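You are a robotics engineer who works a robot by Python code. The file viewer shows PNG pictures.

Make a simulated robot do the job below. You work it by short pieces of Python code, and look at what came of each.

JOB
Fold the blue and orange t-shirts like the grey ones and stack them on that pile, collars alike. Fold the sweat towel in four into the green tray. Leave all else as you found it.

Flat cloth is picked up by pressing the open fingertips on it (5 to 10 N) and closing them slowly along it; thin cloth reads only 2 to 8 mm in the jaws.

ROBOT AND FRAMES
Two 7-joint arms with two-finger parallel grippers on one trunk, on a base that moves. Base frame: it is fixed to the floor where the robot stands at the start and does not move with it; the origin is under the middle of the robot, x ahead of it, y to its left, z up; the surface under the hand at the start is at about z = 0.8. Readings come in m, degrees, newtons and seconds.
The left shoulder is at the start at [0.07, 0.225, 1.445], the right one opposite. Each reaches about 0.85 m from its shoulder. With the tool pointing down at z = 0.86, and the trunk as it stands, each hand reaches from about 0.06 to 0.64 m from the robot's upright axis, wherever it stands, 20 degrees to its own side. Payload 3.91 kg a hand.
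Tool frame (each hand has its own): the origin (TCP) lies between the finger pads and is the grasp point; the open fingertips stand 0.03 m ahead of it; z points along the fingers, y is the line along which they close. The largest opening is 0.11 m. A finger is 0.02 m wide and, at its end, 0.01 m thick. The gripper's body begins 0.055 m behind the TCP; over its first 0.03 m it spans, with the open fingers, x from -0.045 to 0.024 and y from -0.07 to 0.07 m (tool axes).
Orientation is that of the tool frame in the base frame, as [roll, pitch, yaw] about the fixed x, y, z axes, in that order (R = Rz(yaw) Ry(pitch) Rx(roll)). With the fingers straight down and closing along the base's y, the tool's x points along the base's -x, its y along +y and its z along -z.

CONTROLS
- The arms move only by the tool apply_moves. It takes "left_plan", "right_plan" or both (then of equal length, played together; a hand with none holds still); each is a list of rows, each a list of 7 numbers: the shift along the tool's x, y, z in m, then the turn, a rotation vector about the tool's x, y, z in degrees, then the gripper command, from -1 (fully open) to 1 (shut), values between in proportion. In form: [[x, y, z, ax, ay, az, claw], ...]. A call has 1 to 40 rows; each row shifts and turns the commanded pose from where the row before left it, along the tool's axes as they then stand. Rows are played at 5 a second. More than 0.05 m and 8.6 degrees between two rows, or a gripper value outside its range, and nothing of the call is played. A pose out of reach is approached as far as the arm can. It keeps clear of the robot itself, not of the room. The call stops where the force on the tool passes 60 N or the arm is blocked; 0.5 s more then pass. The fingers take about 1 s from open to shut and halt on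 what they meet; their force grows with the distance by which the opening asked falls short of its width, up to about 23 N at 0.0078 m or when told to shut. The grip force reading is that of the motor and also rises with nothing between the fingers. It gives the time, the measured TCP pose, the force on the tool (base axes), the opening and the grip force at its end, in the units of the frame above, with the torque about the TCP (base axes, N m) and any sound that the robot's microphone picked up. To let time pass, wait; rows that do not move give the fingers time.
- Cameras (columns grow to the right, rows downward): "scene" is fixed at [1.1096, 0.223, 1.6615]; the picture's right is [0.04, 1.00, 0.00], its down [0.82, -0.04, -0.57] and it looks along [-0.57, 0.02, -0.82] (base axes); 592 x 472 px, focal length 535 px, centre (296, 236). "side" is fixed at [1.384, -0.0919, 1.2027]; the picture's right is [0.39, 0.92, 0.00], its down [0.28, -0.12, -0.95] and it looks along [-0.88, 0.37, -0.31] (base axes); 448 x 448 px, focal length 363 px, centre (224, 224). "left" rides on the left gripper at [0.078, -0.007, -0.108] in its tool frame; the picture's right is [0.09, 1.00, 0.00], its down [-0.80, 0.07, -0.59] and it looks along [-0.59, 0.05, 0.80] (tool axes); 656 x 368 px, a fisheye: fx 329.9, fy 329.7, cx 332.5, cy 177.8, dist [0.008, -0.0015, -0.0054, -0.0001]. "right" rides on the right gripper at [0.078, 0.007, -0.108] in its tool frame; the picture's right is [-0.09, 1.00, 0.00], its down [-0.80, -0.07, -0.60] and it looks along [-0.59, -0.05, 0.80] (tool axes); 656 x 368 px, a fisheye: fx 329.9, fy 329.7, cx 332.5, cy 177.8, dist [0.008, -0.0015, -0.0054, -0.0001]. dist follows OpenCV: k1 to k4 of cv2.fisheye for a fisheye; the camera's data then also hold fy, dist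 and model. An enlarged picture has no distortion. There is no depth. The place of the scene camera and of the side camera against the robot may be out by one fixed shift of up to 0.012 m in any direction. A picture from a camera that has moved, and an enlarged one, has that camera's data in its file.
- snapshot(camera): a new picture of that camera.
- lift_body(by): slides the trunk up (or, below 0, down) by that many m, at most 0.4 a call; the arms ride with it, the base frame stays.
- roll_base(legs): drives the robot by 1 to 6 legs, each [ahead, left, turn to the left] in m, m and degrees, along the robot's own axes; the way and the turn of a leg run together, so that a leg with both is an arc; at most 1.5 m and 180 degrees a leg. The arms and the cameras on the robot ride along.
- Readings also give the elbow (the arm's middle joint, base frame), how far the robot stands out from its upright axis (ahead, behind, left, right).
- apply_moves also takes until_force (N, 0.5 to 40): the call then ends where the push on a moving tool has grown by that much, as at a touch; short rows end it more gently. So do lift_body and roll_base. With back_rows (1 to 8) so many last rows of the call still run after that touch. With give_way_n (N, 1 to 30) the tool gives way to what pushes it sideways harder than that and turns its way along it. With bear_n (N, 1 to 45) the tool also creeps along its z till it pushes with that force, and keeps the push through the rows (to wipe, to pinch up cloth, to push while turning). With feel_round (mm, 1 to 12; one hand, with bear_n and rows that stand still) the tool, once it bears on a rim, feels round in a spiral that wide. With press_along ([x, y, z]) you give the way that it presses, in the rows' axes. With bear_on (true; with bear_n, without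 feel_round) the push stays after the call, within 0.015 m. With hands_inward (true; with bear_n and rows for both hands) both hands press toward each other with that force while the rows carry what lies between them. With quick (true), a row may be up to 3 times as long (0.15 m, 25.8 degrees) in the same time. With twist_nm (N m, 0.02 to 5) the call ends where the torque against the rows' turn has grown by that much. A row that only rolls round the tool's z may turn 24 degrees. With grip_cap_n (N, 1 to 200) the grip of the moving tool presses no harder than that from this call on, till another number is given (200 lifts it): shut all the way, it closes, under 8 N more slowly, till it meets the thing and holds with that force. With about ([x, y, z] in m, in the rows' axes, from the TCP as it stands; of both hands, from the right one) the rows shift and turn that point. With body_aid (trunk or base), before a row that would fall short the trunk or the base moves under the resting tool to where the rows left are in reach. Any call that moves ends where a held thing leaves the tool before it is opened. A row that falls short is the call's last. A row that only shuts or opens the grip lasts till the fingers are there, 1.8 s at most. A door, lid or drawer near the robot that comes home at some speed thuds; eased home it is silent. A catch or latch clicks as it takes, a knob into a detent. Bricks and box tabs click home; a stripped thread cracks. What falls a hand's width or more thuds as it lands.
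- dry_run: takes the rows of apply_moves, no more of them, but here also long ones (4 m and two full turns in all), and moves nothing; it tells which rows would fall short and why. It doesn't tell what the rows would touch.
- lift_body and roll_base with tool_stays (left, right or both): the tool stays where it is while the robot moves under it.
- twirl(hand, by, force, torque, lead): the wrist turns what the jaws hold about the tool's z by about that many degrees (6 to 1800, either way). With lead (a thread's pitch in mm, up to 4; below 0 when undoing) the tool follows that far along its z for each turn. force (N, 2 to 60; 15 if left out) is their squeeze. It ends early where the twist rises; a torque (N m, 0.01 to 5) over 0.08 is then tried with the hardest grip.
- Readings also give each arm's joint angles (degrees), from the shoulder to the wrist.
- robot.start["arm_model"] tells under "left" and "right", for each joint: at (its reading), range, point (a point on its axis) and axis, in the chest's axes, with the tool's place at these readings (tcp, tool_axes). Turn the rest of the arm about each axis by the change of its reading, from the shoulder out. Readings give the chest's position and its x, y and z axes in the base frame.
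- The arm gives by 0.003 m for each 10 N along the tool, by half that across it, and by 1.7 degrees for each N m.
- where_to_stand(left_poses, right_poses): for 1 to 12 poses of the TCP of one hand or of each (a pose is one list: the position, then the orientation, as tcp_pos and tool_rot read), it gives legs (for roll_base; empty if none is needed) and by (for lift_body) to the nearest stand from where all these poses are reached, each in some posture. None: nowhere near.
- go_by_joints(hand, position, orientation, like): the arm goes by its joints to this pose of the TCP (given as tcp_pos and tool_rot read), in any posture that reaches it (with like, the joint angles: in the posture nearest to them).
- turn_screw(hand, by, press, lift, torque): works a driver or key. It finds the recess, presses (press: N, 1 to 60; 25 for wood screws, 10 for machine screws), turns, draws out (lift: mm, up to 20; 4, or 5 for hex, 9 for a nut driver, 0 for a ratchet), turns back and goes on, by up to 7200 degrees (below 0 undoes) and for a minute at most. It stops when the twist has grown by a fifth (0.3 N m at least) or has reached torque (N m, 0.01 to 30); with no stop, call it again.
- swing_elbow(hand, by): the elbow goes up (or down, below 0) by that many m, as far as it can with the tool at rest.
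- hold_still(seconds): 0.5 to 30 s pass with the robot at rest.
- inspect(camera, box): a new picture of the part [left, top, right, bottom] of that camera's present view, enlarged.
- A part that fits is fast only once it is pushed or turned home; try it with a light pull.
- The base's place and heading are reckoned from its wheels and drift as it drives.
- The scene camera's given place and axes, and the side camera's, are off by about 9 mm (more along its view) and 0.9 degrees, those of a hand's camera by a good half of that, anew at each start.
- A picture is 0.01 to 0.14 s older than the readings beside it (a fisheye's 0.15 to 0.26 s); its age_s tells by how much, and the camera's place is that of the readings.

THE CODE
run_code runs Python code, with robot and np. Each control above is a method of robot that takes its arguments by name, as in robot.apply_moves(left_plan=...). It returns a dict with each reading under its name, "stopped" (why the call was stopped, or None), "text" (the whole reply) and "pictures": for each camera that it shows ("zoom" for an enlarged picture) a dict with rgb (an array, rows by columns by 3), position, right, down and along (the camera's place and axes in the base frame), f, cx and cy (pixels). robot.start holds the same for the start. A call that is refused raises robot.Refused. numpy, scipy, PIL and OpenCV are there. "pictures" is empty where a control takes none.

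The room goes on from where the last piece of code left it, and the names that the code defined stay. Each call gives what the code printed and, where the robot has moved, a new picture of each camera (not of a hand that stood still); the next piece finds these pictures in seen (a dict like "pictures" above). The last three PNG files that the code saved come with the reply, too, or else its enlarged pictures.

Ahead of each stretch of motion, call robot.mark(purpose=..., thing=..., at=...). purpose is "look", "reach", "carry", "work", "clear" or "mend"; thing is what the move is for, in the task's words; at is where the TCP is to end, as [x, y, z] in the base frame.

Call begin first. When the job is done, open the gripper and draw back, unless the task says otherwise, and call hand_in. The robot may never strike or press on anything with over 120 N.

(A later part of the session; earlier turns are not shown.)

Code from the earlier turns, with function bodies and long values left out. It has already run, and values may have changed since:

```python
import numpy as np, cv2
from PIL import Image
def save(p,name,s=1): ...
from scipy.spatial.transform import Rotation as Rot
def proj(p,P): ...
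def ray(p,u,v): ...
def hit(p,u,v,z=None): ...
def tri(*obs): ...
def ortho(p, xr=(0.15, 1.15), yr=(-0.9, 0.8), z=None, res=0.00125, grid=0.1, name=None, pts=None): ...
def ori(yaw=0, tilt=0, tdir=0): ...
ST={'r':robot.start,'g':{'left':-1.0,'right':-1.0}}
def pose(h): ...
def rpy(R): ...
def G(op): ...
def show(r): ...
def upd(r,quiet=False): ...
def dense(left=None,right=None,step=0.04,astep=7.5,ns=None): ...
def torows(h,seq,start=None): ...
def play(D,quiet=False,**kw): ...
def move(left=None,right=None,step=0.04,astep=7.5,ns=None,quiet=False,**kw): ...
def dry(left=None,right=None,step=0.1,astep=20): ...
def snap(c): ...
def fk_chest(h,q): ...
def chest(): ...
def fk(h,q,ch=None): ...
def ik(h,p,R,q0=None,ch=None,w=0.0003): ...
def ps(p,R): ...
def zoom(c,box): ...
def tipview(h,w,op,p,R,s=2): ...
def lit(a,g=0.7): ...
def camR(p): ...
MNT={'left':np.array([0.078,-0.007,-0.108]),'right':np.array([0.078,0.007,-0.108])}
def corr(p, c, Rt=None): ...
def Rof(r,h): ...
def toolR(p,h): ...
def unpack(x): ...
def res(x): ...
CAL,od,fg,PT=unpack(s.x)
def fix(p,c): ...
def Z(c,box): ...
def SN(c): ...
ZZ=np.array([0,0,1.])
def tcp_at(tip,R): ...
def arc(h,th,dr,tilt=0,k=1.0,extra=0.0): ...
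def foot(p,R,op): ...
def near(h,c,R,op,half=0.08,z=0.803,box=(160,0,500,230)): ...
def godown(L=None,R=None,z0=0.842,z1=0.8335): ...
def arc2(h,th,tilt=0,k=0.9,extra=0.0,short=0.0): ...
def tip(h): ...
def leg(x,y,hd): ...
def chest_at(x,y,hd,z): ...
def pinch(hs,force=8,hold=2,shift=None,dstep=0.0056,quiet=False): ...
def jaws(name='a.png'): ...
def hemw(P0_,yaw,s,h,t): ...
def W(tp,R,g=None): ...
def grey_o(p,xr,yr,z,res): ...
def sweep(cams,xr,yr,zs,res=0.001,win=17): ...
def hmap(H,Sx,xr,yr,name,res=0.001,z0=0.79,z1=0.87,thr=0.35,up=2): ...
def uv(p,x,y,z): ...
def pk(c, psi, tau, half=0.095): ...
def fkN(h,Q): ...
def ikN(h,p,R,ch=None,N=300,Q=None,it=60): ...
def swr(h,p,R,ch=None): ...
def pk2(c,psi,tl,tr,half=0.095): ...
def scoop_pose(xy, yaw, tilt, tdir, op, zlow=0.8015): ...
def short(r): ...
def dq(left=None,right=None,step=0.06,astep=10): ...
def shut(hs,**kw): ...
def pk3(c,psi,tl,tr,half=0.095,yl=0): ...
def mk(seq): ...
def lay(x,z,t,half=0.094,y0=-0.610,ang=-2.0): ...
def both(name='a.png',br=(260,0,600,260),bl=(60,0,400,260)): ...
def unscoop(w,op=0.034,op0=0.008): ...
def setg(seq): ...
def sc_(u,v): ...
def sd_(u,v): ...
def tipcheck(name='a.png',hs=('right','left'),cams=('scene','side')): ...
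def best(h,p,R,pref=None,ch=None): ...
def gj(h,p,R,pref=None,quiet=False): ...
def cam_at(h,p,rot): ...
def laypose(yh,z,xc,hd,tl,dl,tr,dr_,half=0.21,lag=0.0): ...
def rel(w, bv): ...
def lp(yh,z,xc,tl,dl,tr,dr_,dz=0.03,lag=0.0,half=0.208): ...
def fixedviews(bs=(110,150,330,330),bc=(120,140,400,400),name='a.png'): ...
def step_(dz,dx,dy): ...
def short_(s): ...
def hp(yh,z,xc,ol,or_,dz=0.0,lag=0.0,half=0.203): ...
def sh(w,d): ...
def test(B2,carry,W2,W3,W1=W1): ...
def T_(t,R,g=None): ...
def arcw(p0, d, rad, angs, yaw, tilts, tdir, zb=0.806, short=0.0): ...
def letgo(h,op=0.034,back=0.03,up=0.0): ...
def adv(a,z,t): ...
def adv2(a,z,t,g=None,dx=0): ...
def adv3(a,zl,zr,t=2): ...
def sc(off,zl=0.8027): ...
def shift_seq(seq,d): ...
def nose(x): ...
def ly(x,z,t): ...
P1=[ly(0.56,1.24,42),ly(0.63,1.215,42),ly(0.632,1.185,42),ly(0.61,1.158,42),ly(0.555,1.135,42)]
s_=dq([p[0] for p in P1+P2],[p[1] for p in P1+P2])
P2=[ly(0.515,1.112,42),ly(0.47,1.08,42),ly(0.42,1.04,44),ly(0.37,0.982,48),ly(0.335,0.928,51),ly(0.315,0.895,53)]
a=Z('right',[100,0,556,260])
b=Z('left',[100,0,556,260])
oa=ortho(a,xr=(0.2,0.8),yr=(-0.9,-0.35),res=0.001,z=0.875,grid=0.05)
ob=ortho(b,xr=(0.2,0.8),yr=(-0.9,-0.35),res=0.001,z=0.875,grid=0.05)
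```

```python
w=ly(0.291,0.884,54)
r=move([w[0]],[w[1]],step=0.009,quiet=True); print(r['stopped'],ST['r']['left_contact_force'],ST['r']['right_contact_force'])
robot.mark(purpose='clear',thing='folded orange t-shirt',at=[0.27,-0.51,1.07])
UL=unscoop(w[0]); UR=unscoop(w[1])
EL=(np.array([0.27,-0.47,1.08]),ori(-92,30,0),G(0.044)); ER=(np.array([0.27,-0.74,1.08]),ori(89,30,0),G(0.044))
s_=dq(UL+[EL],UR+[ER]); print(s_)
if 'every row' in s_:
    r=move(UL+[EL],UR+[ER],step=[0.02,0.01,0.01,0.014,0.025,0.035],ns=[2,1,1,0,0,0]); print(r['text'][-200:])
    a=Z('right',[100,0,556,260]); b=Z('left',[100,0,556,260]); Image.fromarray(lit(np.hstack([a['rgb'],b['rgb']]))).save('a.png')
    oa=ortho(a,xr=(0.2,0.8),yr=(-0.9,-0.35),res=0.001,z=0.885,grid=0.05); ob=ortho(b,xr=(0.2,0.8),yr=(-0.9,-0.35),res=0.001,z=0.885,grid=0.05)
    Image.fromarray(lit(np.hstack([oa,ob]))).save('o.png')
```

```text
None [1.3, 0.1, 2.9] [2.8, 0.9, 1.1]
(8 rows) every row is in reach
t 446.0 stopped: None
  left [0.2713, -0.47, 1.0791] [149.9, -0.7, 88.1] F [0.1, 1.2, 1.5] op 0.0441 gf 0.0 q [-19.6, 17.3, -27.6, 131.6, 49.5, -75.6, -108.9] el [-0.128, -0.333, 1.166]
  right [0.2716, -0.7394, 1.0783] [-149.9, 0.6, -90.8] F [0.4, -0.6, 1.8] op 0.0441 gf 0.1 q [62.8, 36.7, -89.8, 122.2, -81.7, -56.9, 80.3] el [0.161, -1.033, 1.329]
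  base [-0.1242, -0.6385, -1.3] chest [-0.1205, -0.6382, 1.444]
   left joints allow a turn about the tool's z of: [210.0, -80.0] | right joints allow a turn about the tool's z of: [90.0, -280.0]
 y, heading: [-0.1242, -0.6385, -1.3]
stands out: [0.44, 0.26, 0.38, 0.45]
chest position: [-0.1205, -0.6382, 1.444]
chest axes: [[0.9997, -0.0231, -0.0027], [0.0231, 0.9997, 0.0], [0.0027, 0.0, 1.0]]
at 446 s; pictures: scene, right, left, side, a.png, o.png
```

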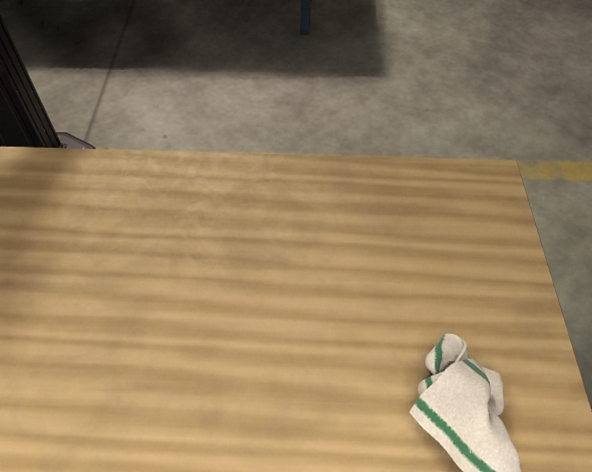

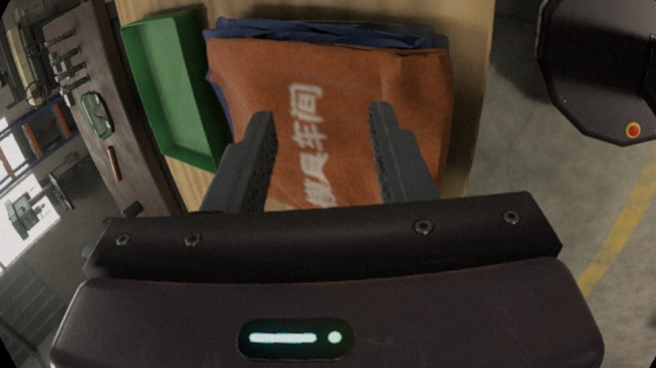

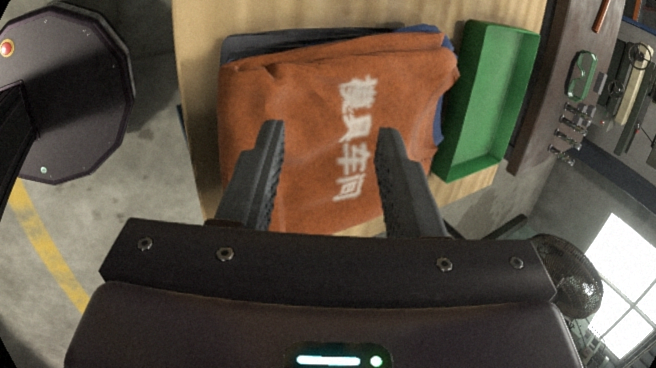

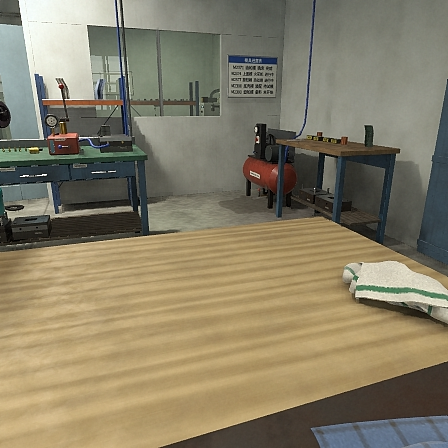

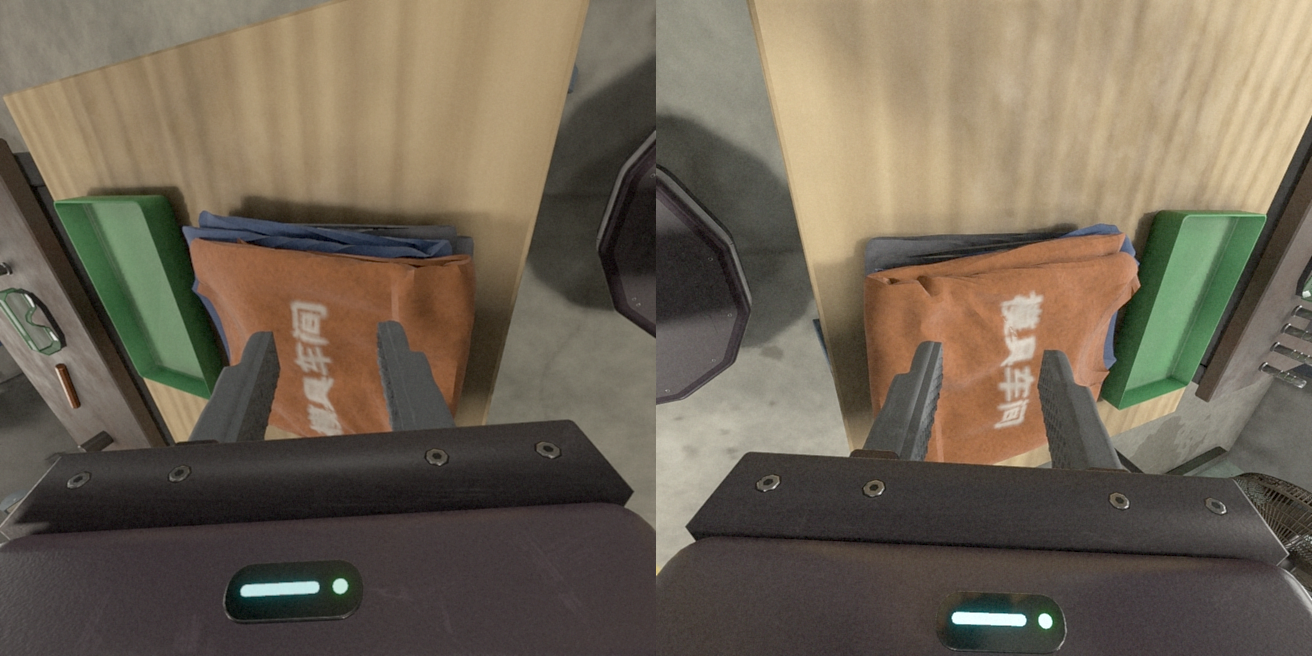

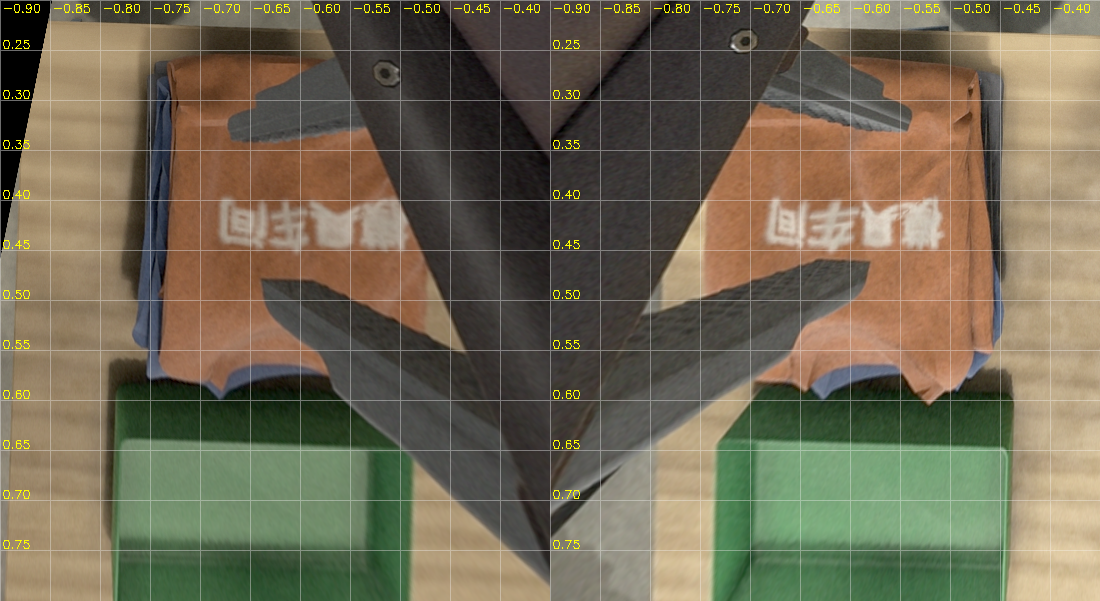

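```python
a=Z('right',[110,0,330,200]); b=Z('left',[370,10,560,200]); Image.fromarray(lit(np.hstack([a['rgb'],b['rgb']]))).save('a.png')
s=Z('scene',[390,320,560,472]); Image.fromarray(lit(s['rgb'],0.9)).resize((1184,944)).save('o.png')
e=Z('side',[330,230,448,348]); Image.fromarray(e['rgb']).resize((896,896)).save('e.png')
```

```text
at 446 s; pictures: a.png, o.png, e.png
```

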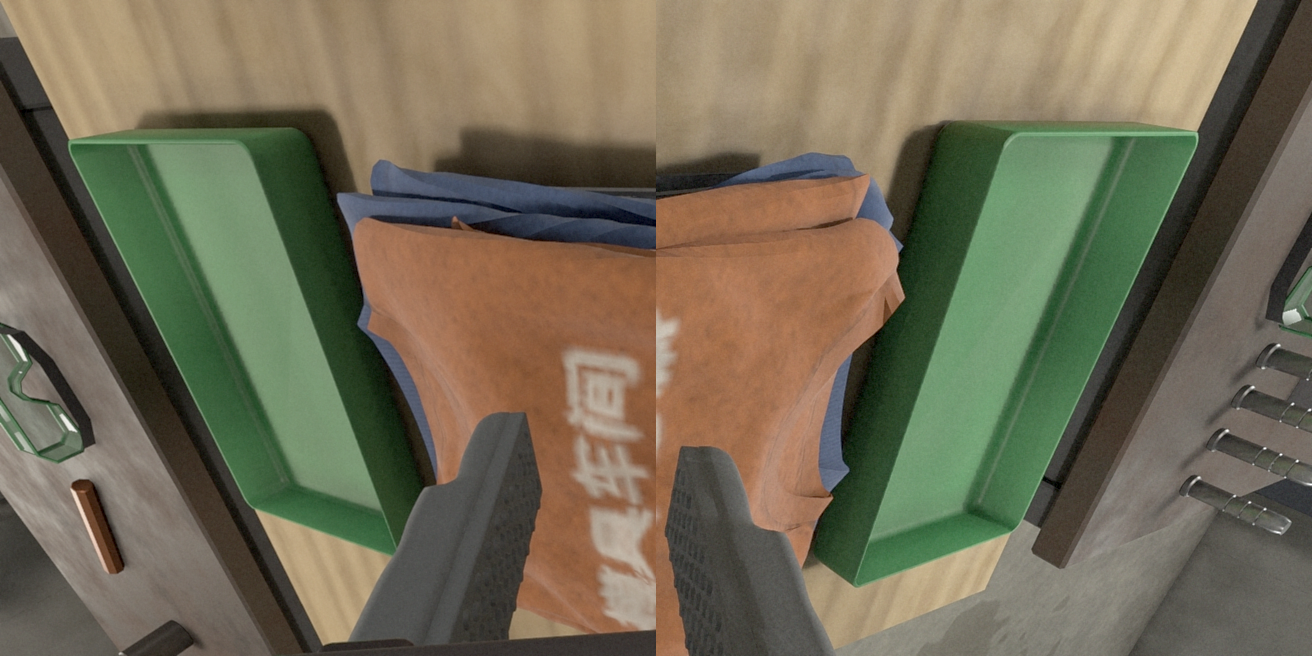

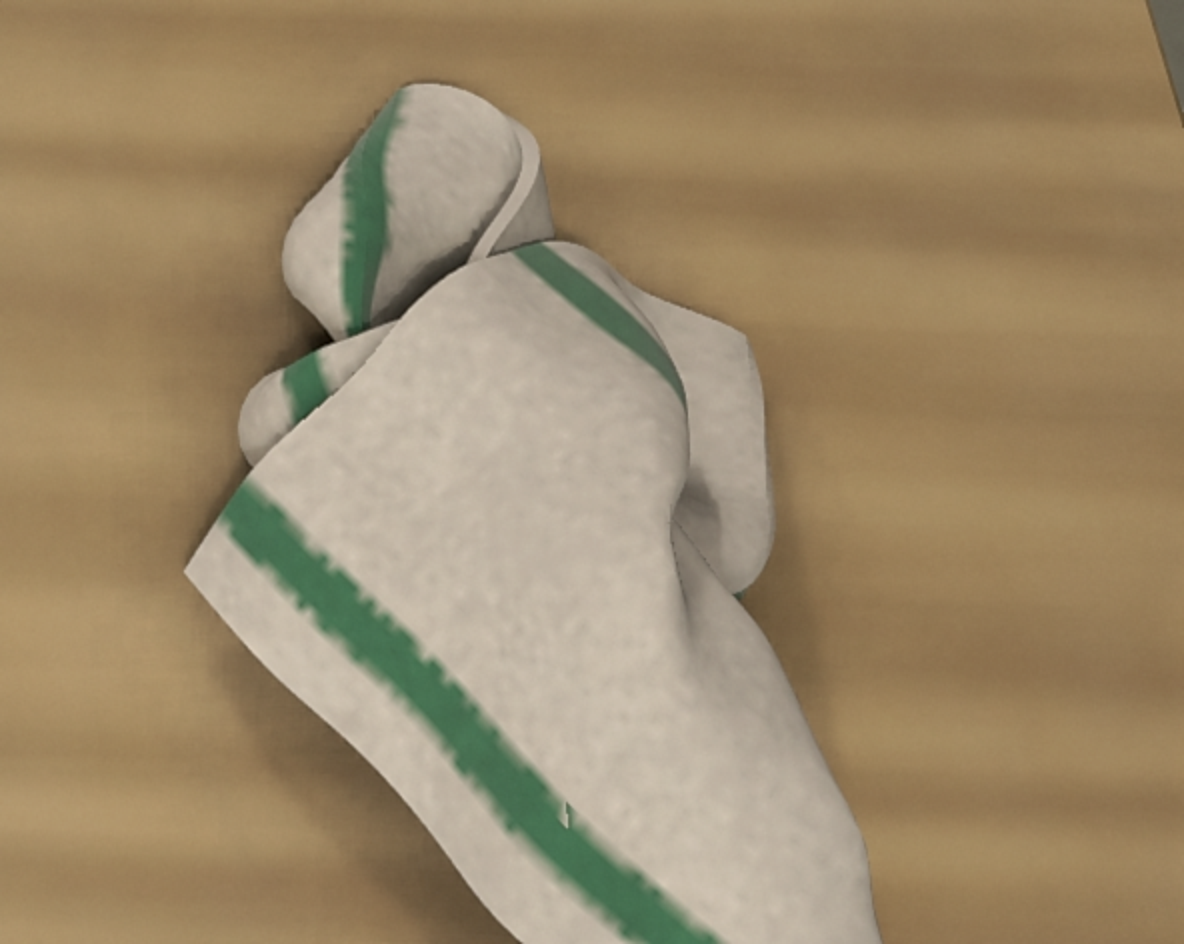

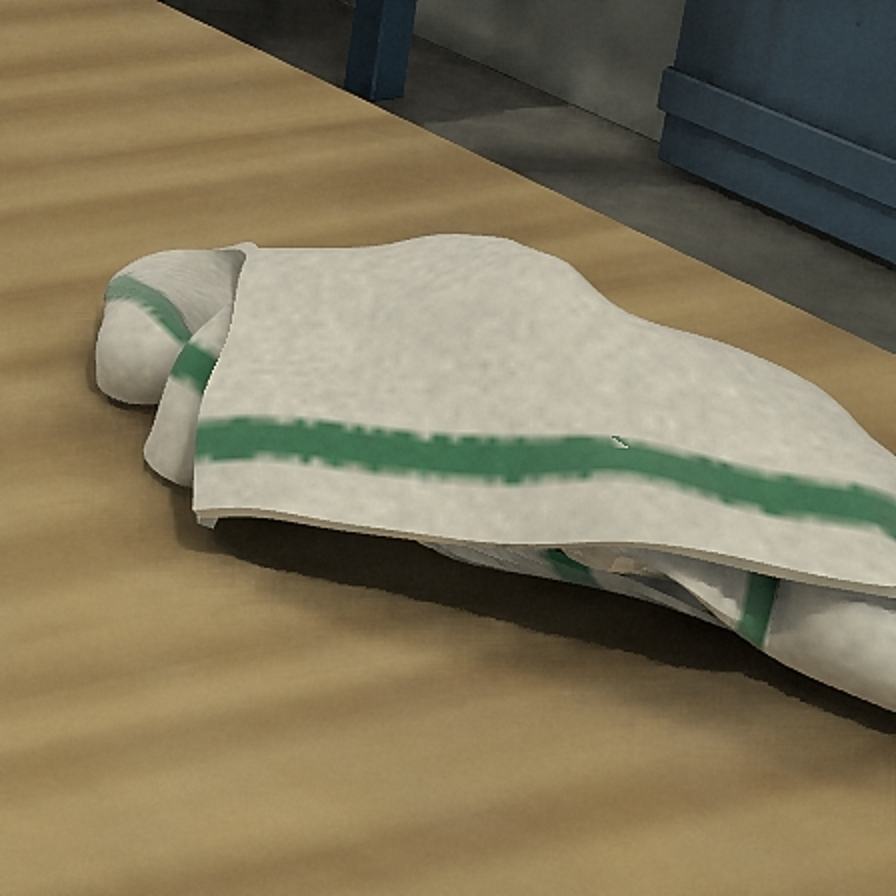

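```python
for n_,pa,pb in [('near -y',(245,143),(202,586)),('far -y',(70,143),(362,527)),('far +y',(250,505),(542,133)),('near +y',(395,555),(349,137))]:
    print(n_,tri((a,*pa),(b,*pb)))
ks=s['rgb'].shape[1]/1184; ke=e['rgb'].shape[1]/896
print('C1',tri((s,185*ks,572*ks),(e,193*ke,512*ke)))
print('stripe at long edge',tri((s,235*ks,505*ks),(e,198*ke,440*ke)))
print('mark',tri((s,566*ks,815*ks),(e,620*ke,442*ke)))
print('edge top',tri((s,470*ks,262*ks),(e,245*ke,250*ke)))
print(ST['r']['robot x, y, heading'])
```

```text
near -y (array([ 0.6973, -0.7748,  0.8488]), [0.0013213024223838459, 0.001321302422383797])
far -y (array([ 0.9131, -0.7812,  0.8474]), [0.0003081493393175365, 0.0003081493393173137])
far +y (array([ 0.9199, -0.4561,  0.8492]), [0.0023522573314495527, 0.0023522573314498888])
near +y (array([ 0.7055, -0.452 ,  0.8494]), [0.0035685742503062546, 0.003568574250305891])
C1 (array([0.8514, 0.4258, 0.8129]), [0.0018191603464154979, 0.0018191603464155525])
stripe at long edge (array([0.8387, 0.4377, 0.8264]), [0.0013619927449805072, 0.0013619927449803504])
mark (array([0.9232, 0.496 , 0.8555]), [0.0022187174916646793, 0.0022187174916646537])
edge top (array([0.7852, 0.5019, 0.8512]), [0.0004625557934206035, 0.00046255579342066187])
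[-0.1242, -0.6385, -1.3]
at 446 s; pictures: none, as the robot has not moved
```

```python
robot.mark(purpose='reach',thing='sweat towel corner',at=[0.84,0.43,0.85])
r=upd(robot.roll_base(legs=[leg(0.15,0.33,0)]))
a=Z('right',[0,0,656,368]); b=Z('left',[0,0,656,368])
T0=np.array([0.87,0.52,0.83]); ims=[]
for c in('right','left'):
    f=SN(c); u,v=proj(f,T0); print(c,u,v)
    ims.append(Z(c,[int(max(0,u-70)),int(max(0,v-70)),int(min(656,u+70)),int(min(368,v+70))]))
Image.fromarray(np.hstack([i['rgb'] for i in ims])).save('a.png')
```

```text
t 452.0 stopped: None
  left [0.5405, 0.5031, 1.0789] [149.9, -0.8, 89.8] F [0.4, 1.4, 1.8] op 0.0441 gf 0.1 q [-19.6, 17.2, -27.5, 131.6, 49.5, -75.6, -108.9] el [0.137, 0.627, 1.166]
  right [0.5493, 0.2336, 1.0785] [-149.9, 0.6, -89.1] F [0.1, 0.5, 1.6] op 0.0441 gf 0.1 q [62.8, 36.8, -89.7, 122.2, -81.6, -56.9, 80.2] el [0.447, -0.064, 1.329]
  base [0.146, 0.3211, 0.3] chest [0.1541, 0.323, 1.444]
right 259.9895678828549 175.53840809666218
left 438.8084610968559 28.155354393746364
at 452 s; pictures: scene, right, left, side, a.png
```

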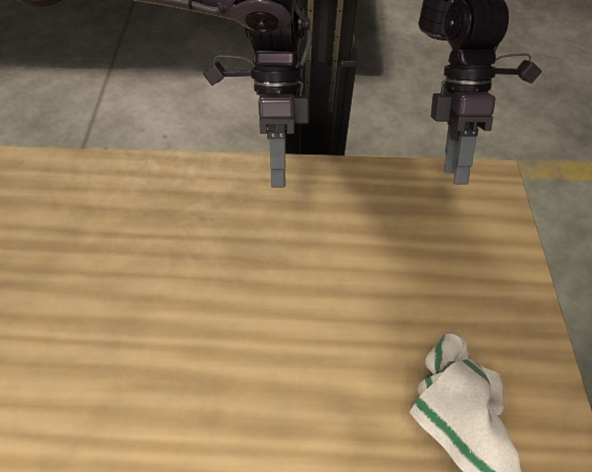

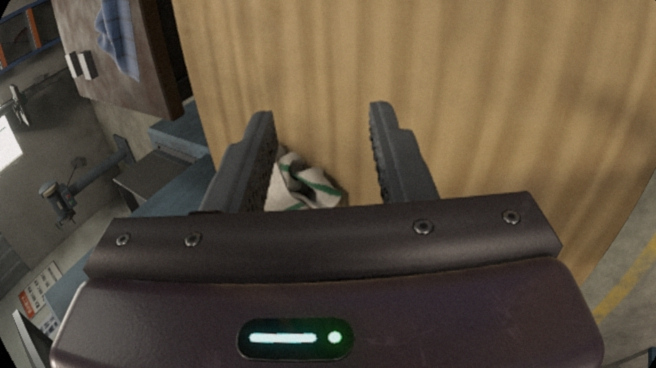

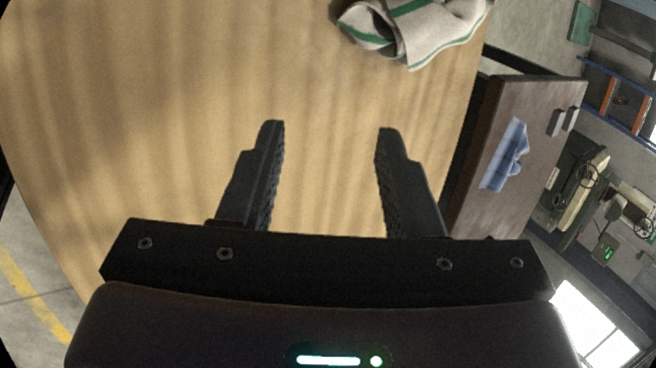

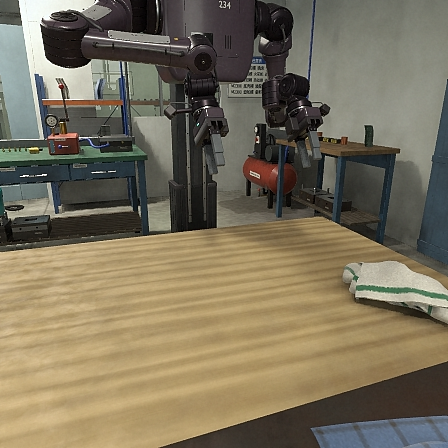

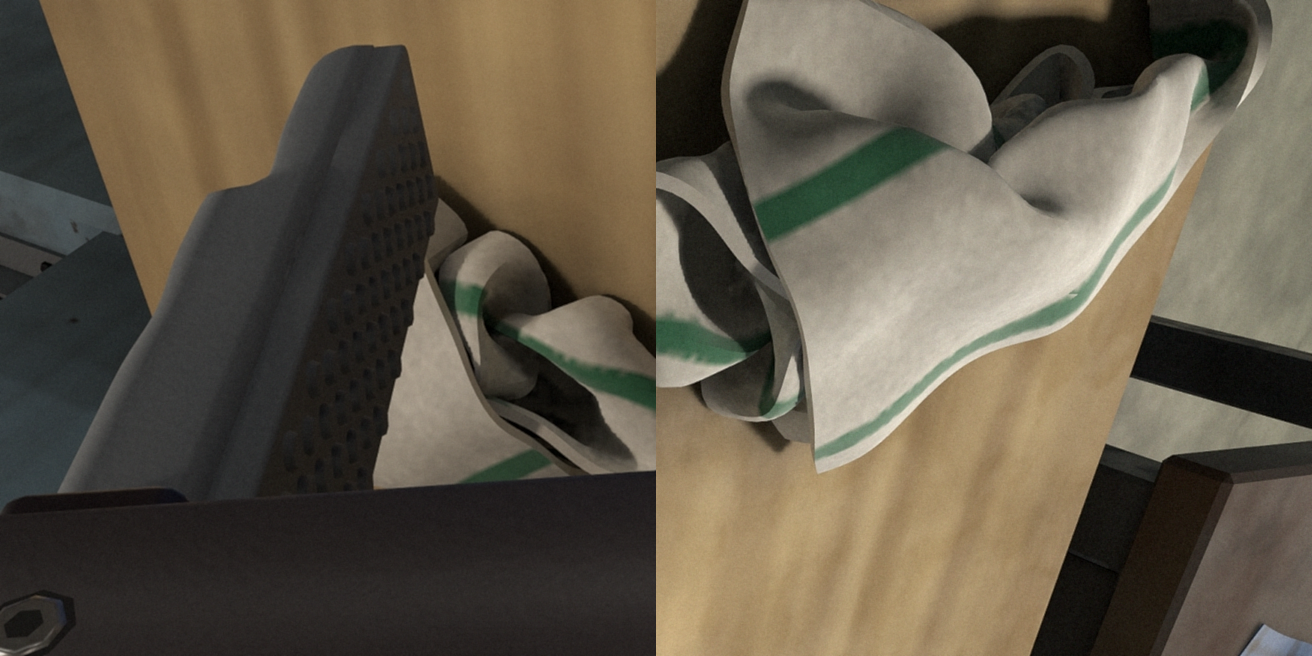

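```python
b=Z('left',[320,0,510,80]); Image.fromarray(lit(b['rgb'],0.8)).resize((1312,1312)).crop((0,250,1312,1000)).save('a.png')
ortho(b,xr=(0.68,1.12),yr=(0.38,0.72),res=0.0005,z=0.83,grid=0.05,name='o.png');
```

```text
at 452 s; pictures: a.png, o.png
```

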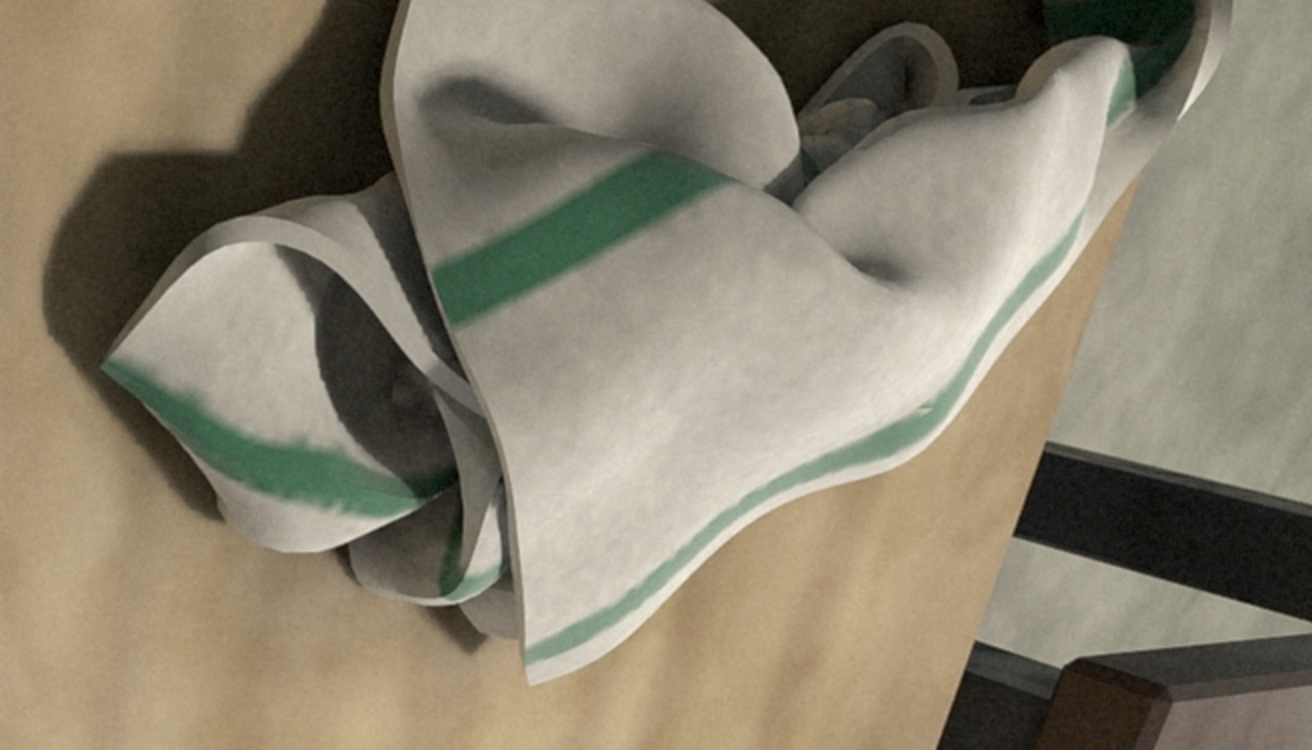

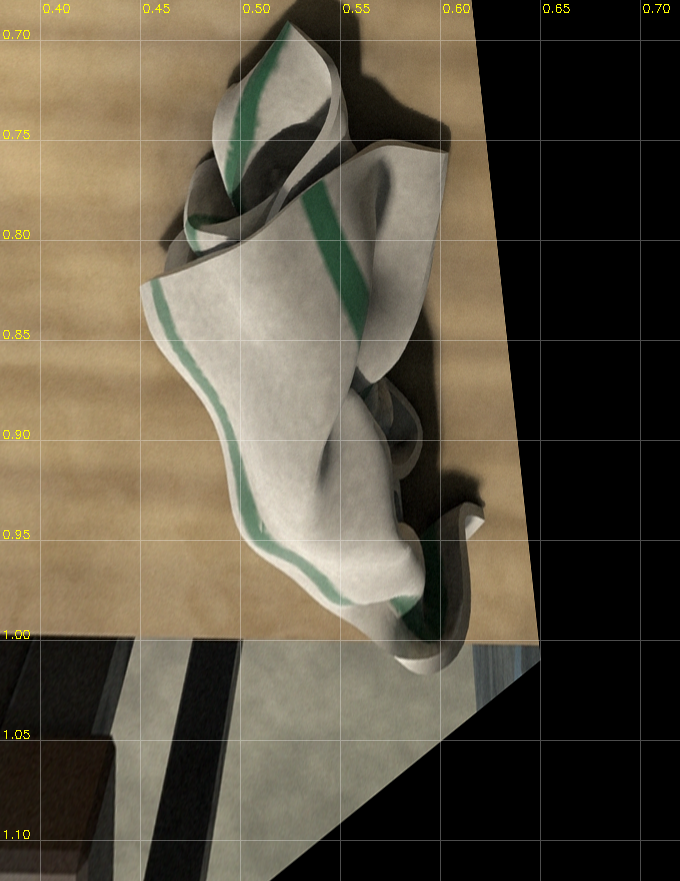

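```python
C1=np.array([0.851,0.426,0.813]); C2=np.array([0.95,0.612,0.845])
HL=T_((0.88,0.60,0.95),ori(-10,38,0),G(0.04)); GL=T_(C2+[0.02,0,-0.015],ori(-10,38,0))
hd=62; dv=np.array([np.cos(np.radians(hd)),np.sin(np.radians(hd))])
HR=scoop_pose(C1[:2]-dv*0.06,hd-90,40,hd,0.05,zlow=0.87); GR=scoop_pose(C1[:2]+dv*0.03,hd-90,40,hd,0.05,zlow=0.8027)
for dz,dx in ((0.2,0),(0.2,0.04),(0.15,0.04),(0.25,0.0)):
    f=lambda S:[(np.array(w[0])+ZZ*dz-np.array([dx,0,0]),)+tuple(w[1:]) for w in S]
    print(dz,dx,dq(f([HL,GL]),f([HR,GR]))[:500])
```

```text
0.2 0 (17 rows) right hand would fall short: row 17 (row 17: joint 7 at its end (1 is at the shoulder); short by 0.035 m and 0.0 degrees; the last pose is in reach with the trunk moved by -0.1 m; with body_aid the robot looks for a place from which the rows are in reach)
0.2 0.04 (17 rows) every row is in reach
0.15 0.04 (17 rows) right hand would fall short: row 17 (row 17: joint 7 at its end (1 is at the shoulder); short by 0.015 m and 0.0 degrees; the last pose is in reach with the trunk moved by -0.05 m; with body_aid the robot looks for a place from which the rows are in reach)
0.25 0.0 (17 rows) right hand would fall short: row 17 (row 17: joint 7 at its end (1 is at the shoulder); short by 0.017 m and 0.0 degrees; the last pose is in reach with the trunk moved by -0.05 m; with body_aid the robot looks for a place from which the rows are in reach)
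at 452 s; pictures: scene, side
```

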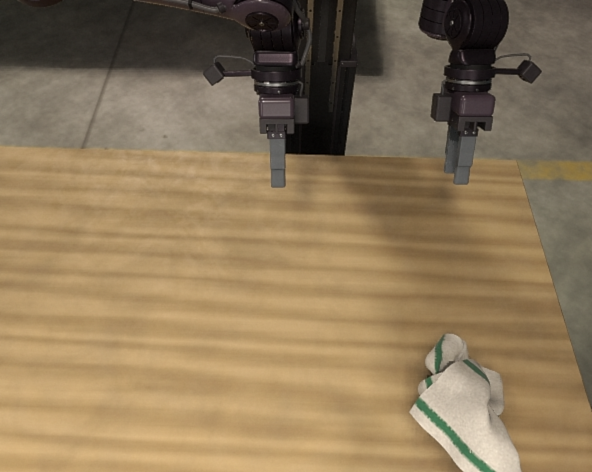

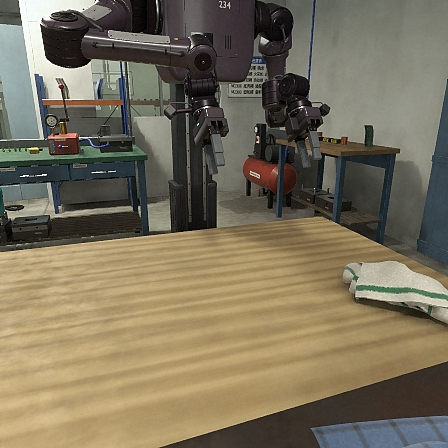

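```python
for bv,dz in (((0.18,0.38,5),0.2),((0.18,0.38,5),0.16),((0.18,0.36,3),0.18)):
    f=lambda S:[(rel(w,bv)[0]+ZZ*dz,rel(w,bv)[1]) for w in S]
    print(bv,dz,dq(f([HL,GL]),f([HR,GR]))[:500])
```

```text
(0.18, 0.38, 5) 0.2 (17 rows) every row is in reach
(0.18, 0.38, 5) 0.16 (17 rows) every row is in reach
(0.18, 0.36, 3) 0.18 (17 rows) every row is in reach
at 452 s; pictures: scene, side
```

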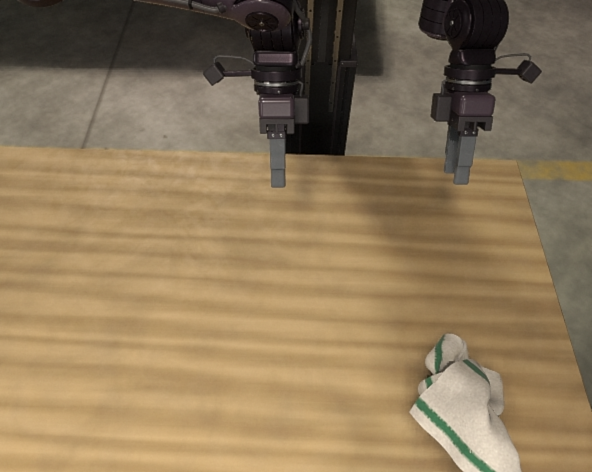

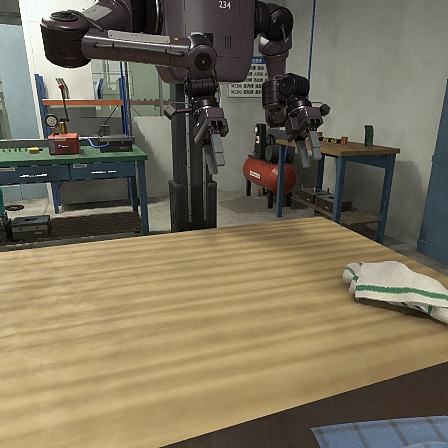

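```python
r=upd(robot.roll_base(legs=[leg(0.18,0.375,4.5)]),True); print(r['stopped'],ST['r']['robot x, y, heading'])
r=upd(robot.lift_body(by=-0.17),True); print(r['stopped'],tip('left'),tip('right'))
ML=T_((0.72,0.59,0.955),ori(-50,35,0),G(0.04)); MR=T_((0.70,0.335,0.90),ori(35,30,30),G(0.05))
s_=dq([ML,HL,GL],[MR,HR,GR]); print(s_)
if 'every row' in s_:
    r=move([ML,HL],[MR,HR],step=0.035)
    a,b=both('a.png',br=(200,0,500,230),bl=(180,0,480,230))
```

```text
None [0.1841, 0.3775, 4.5]
None [0.5752 0.5854 0.8833] [0.603  0.3183 0.8836]
(18 rows) every row is in reach
t 462.4 stopped: None
  left [0.8609, 0.6, 0.9734] [172.1, 37.3, 167.3] F [0.2, -0.2, 2.5] op 0.0412 gf 0.1 q [27.9, -5.0, -4.2, 82.3, 10.0, -72.0, -19.9] el [0.395, 0.591, 1.02]
  right [0.8232, 0.3721, 0.9127] [139.9, 0.0, 152.2] F [0.6, 0.2, 1.3] op 0.0502 gf 0.0 q [53.3, 27.4, -56.6, 69.2, -53.8, -12.3, 139.2] el [0.507, 0.053, 1.119]
  base [0.1839, 0.3772, 4.4] chest [0.1899, 0.3764, 1.2739]
   left joints allow a turn about the tool's z of: [310.0, -30.0] | right joints allow a turn about the tool's z of: [90.0, -360.0]
at 462 s; pictures: scene, right, left, side, a.png
```

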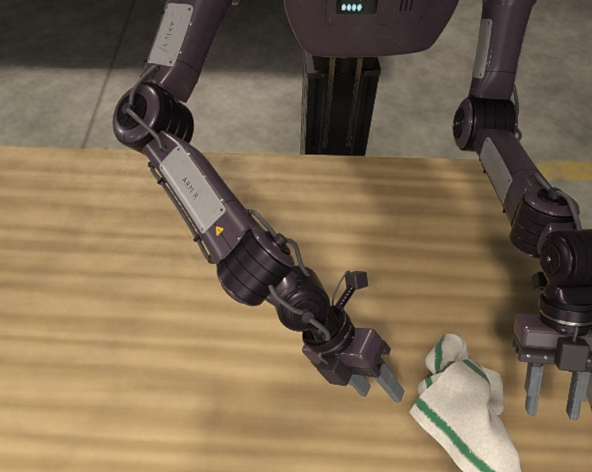

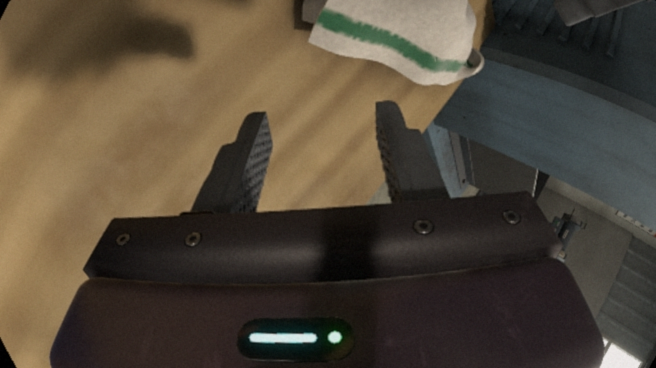

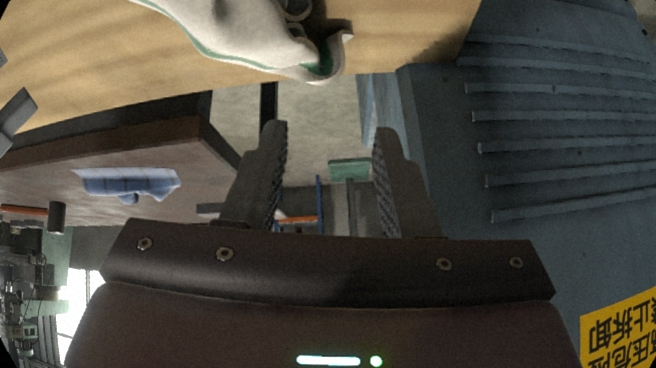

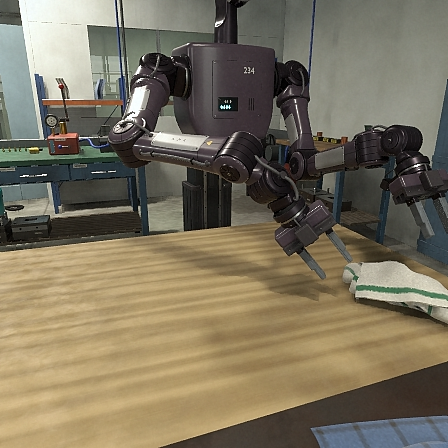

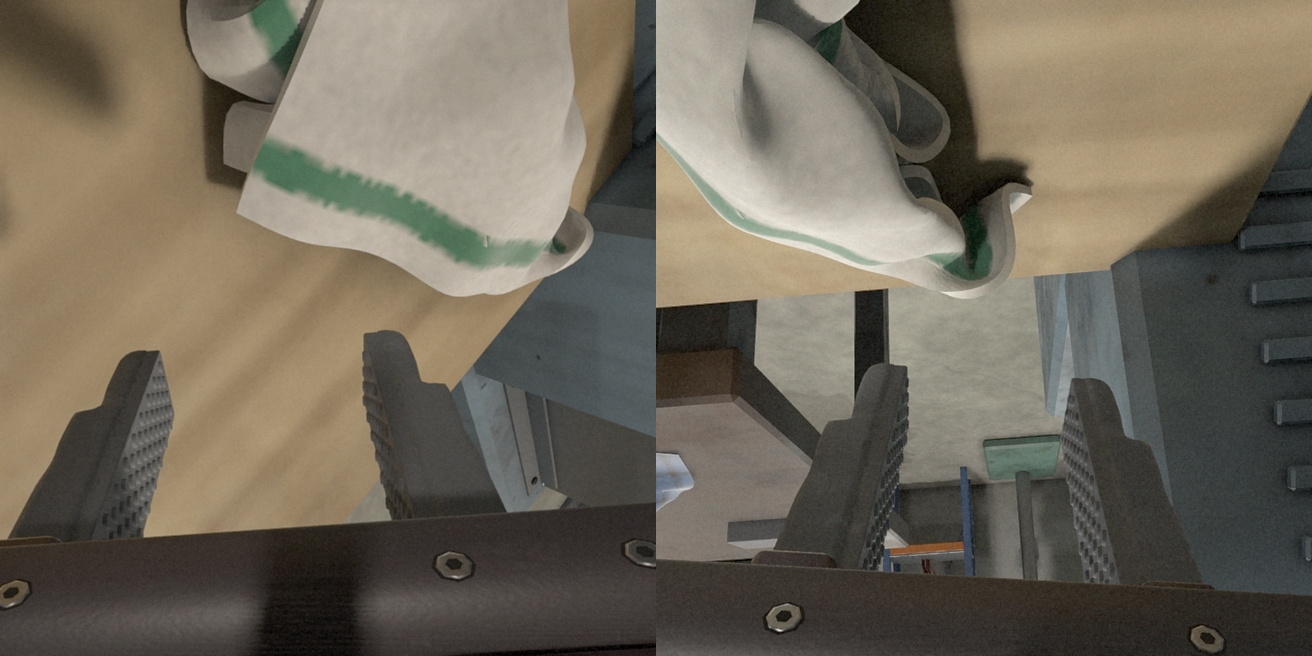

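```python
b2=Z('left',[285,10,385,95]); a2=Z('right',[420,20,500,100]); Image.fromarray(lit(np.hstack([a2['rgb'],b2['rgb']]),0.8)).save('a.png')
ortho(b2,xr=(0.9,1.08),yr=(0.52,0.68),res=0.00025,z=0.82,grid=0.02,name='o.png')
o0=ims[1]['position']; print(o0,b2['position'],a2['position'])
def tri2(rays):
    A=np.zeros((3,3)); bb=np.zeros(3)
    for o,d in rays:
        d=d/np.linalg.norm(d); M=np.eye(3)-np.outer(d,d); A+=M; bb+=M@o
    X=np.linalg.solve(A,bb); return X,[float(np.linalg.norm(np.cross(X-o,d/np.linalg.norm(d)))) for o,d in rays]
print('C2 tip',tri2([(o0,np.array([0.94,0.622,0.83])-o0),(b['position'],ray(b,375,195))]))
print('loop apex',tri2([(o0,np.array([1.017,0.594,0.83])-o0),(b['position'],ray(b,305,298)),(a['position'],ray(a,592,240))]))
print('C1',tri((a,237,211),(s,185*ks,572*ks),(e,193*ke,512*ke)))
print('mark',tri((a,486,240),(b,85,215)))
print('under piece',hit(a,225,165,0.805),hit(a,228,103,0.805))
```

```text
[0.4805 0.5816 1.1718] [0.7308 0.6076 1.011 ] [0.7293 0.3498 1.004 ]
C2 tip (array([0.9614, 0.6228, 0.8146]), [0.0011327267728711479, 0.0011327267728711802])
loop apex (array([0.9723, 0.5893, 0.8583]), [0.0036273898378858995, 0.0032647555593994953, 0.0004907781356941551])
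C1 (array([0.844 , 0.4363, 0.8062]), [0.01055147689993077, 0.010349396669569305, 0.00036154881484663965])
mark (array([0.9062, 0.5145, 0.8577]), [2.3966094203344394e-06, 2.3966094204930286e-06])
under piece [0.828  0.4534 0.805 ] [0.8136 0.4662 0.805 ]
at 462 s; pictures: a.png, o.png
```

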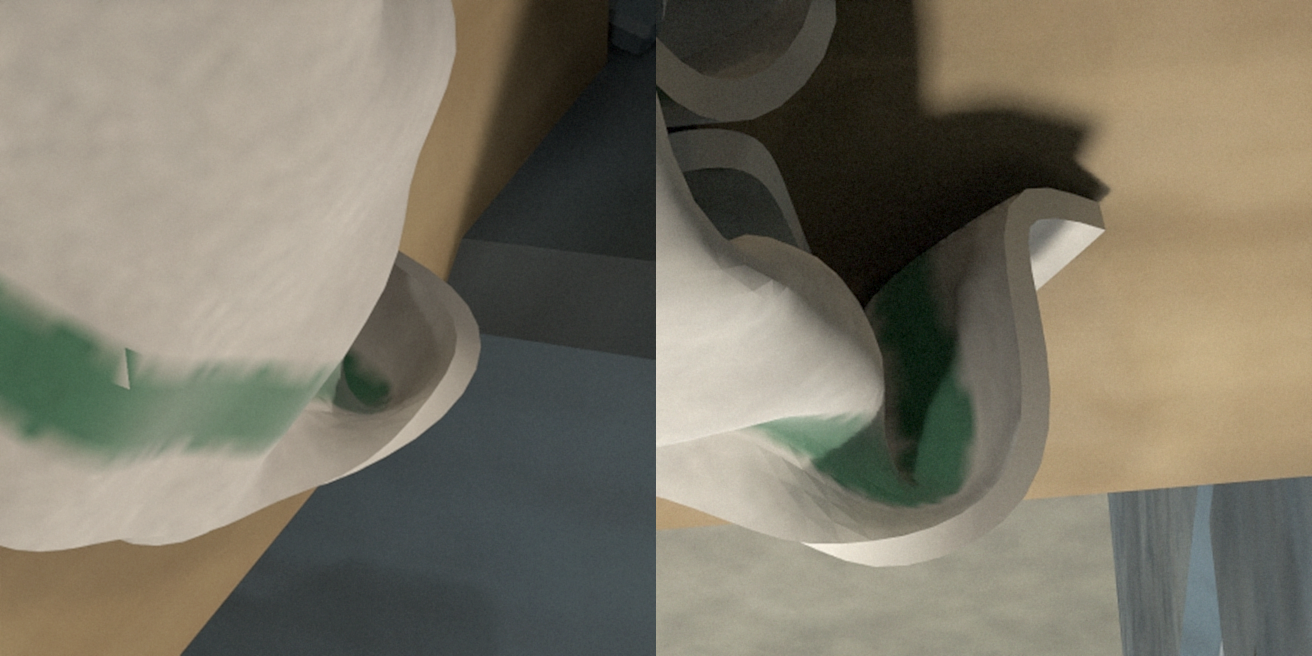

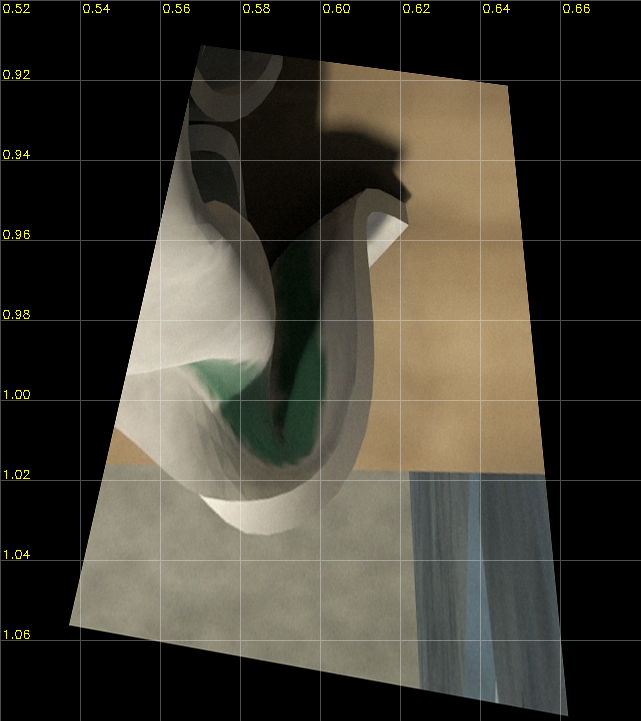

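```python
ef=SN('side'); print('cabinet foot',hit(ef,417,251,0.0),hit(ef,447,266,0.0)); print('table corner',hit(b,457,265,0.8))
tipcheck()
```

```text
cabinet foot [-0.6479  2.569   0.    ] [-0.3352  2.5233  0.    ]
table corner [1.0443 0.671  0.8   ]
at 462 s; pictures: a.png
```

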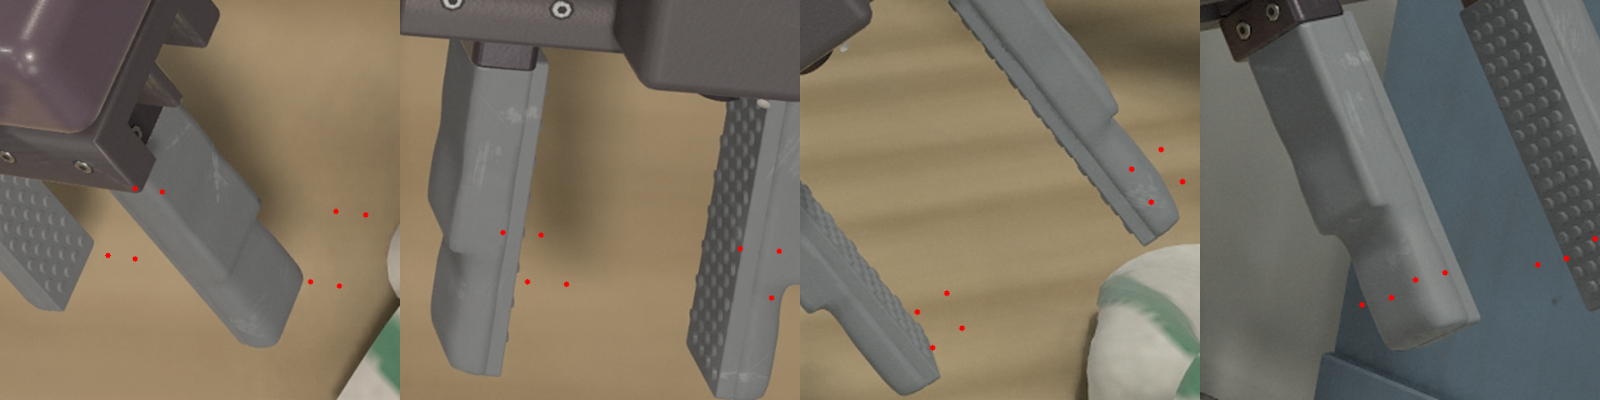

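```python
DR={'P':np.array([0.92,0.5,0]),'t':np.array([-0.018,0.019,0]),'a':2.0}
def w2o(X): D=Rot.from_euler('z',DR['a'],degrees=True).as_matrix(); return D@(np.asarray(X,float)-DR['P'])+DR['P']+DR['t']
def fix(p,c):
    q=corr(p,CAL[c],toolR(p,c) if c in MNT else None)
    if c not in MNT:
        q=dict(q); D=Rot.from_euler('z',DR['a'],degrees=True).as_matrix(); q['position']=w2o(q['position'])
        for k_ in('right','down','along'): q[k_]=D@np.asarray(q[k_])
    return q
tipcheck()
print('C1',w2o(C1), hit(a,237,211,0.813))
```

```text
C1 [0.8356 0.4426 0.813 ] [0.8391 0.4442 0.813 ]
at 462 s; pictures: a.png
```

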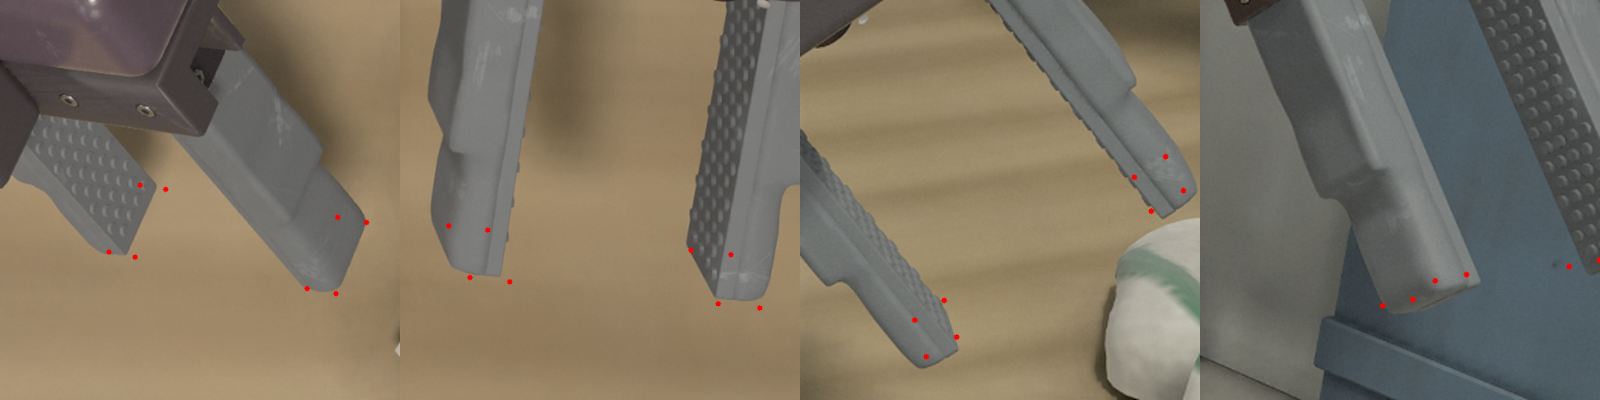

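```python
lf=SN('left'); print('cabinet base',hit(lf,398,175,0.0),hit(lf,366,80,0.0))
hd=68; dv=np.array([np.cos(np.radians(hd)),np.sin(np.radians(hd))]); E1=np.array([0.850,0.458])
R_=[scoop_pose(E1-dv*0.05,hd-90,50,hd,0.064,zlow=0.82),scoop_pose(E1-dv*0.032,hd-90,50,hd,0.064,zlow=0.8022),scoop_pose(E1,hd-90,50,hd,0.064,zlow=0.8022)]
RlG=ori(-22,43,-22); tL=np.array([0.984,0.607,0.813]); zl=RlG[:,2]
L_=[T_(tL-zl*0.09,RlG,G(0.036)),T_(tL-zl*0.055,RlG),T_(tL,RlG)]
s_=dq(L_,R_); print(s_)
if 'every row' in s_:
    r=move(L_[:2],R_[:2],step=[0.025,0.01])
    a,b=both('a.png',br=(220,10,480,220),bl=(210,10,450,220))
    e=Z('side',[300,230,400,330]); Image.fromarray(lit(e['rgb'])).save('e.png')
```

```text
cabinet base [4.3462 1.16   0.    ] [2.3172 0.7445 0.    ]
(4 rows) left hand would fall short: row 4 (row 4: the arm is stretched; short by 0.022 m and 0.0 degrees; the last pose is in reach with the trunk moved by -0.05 m; with body_aid the robot looks for a place from which the rows are in reach)
at 462 s; pictures: scene, side
```

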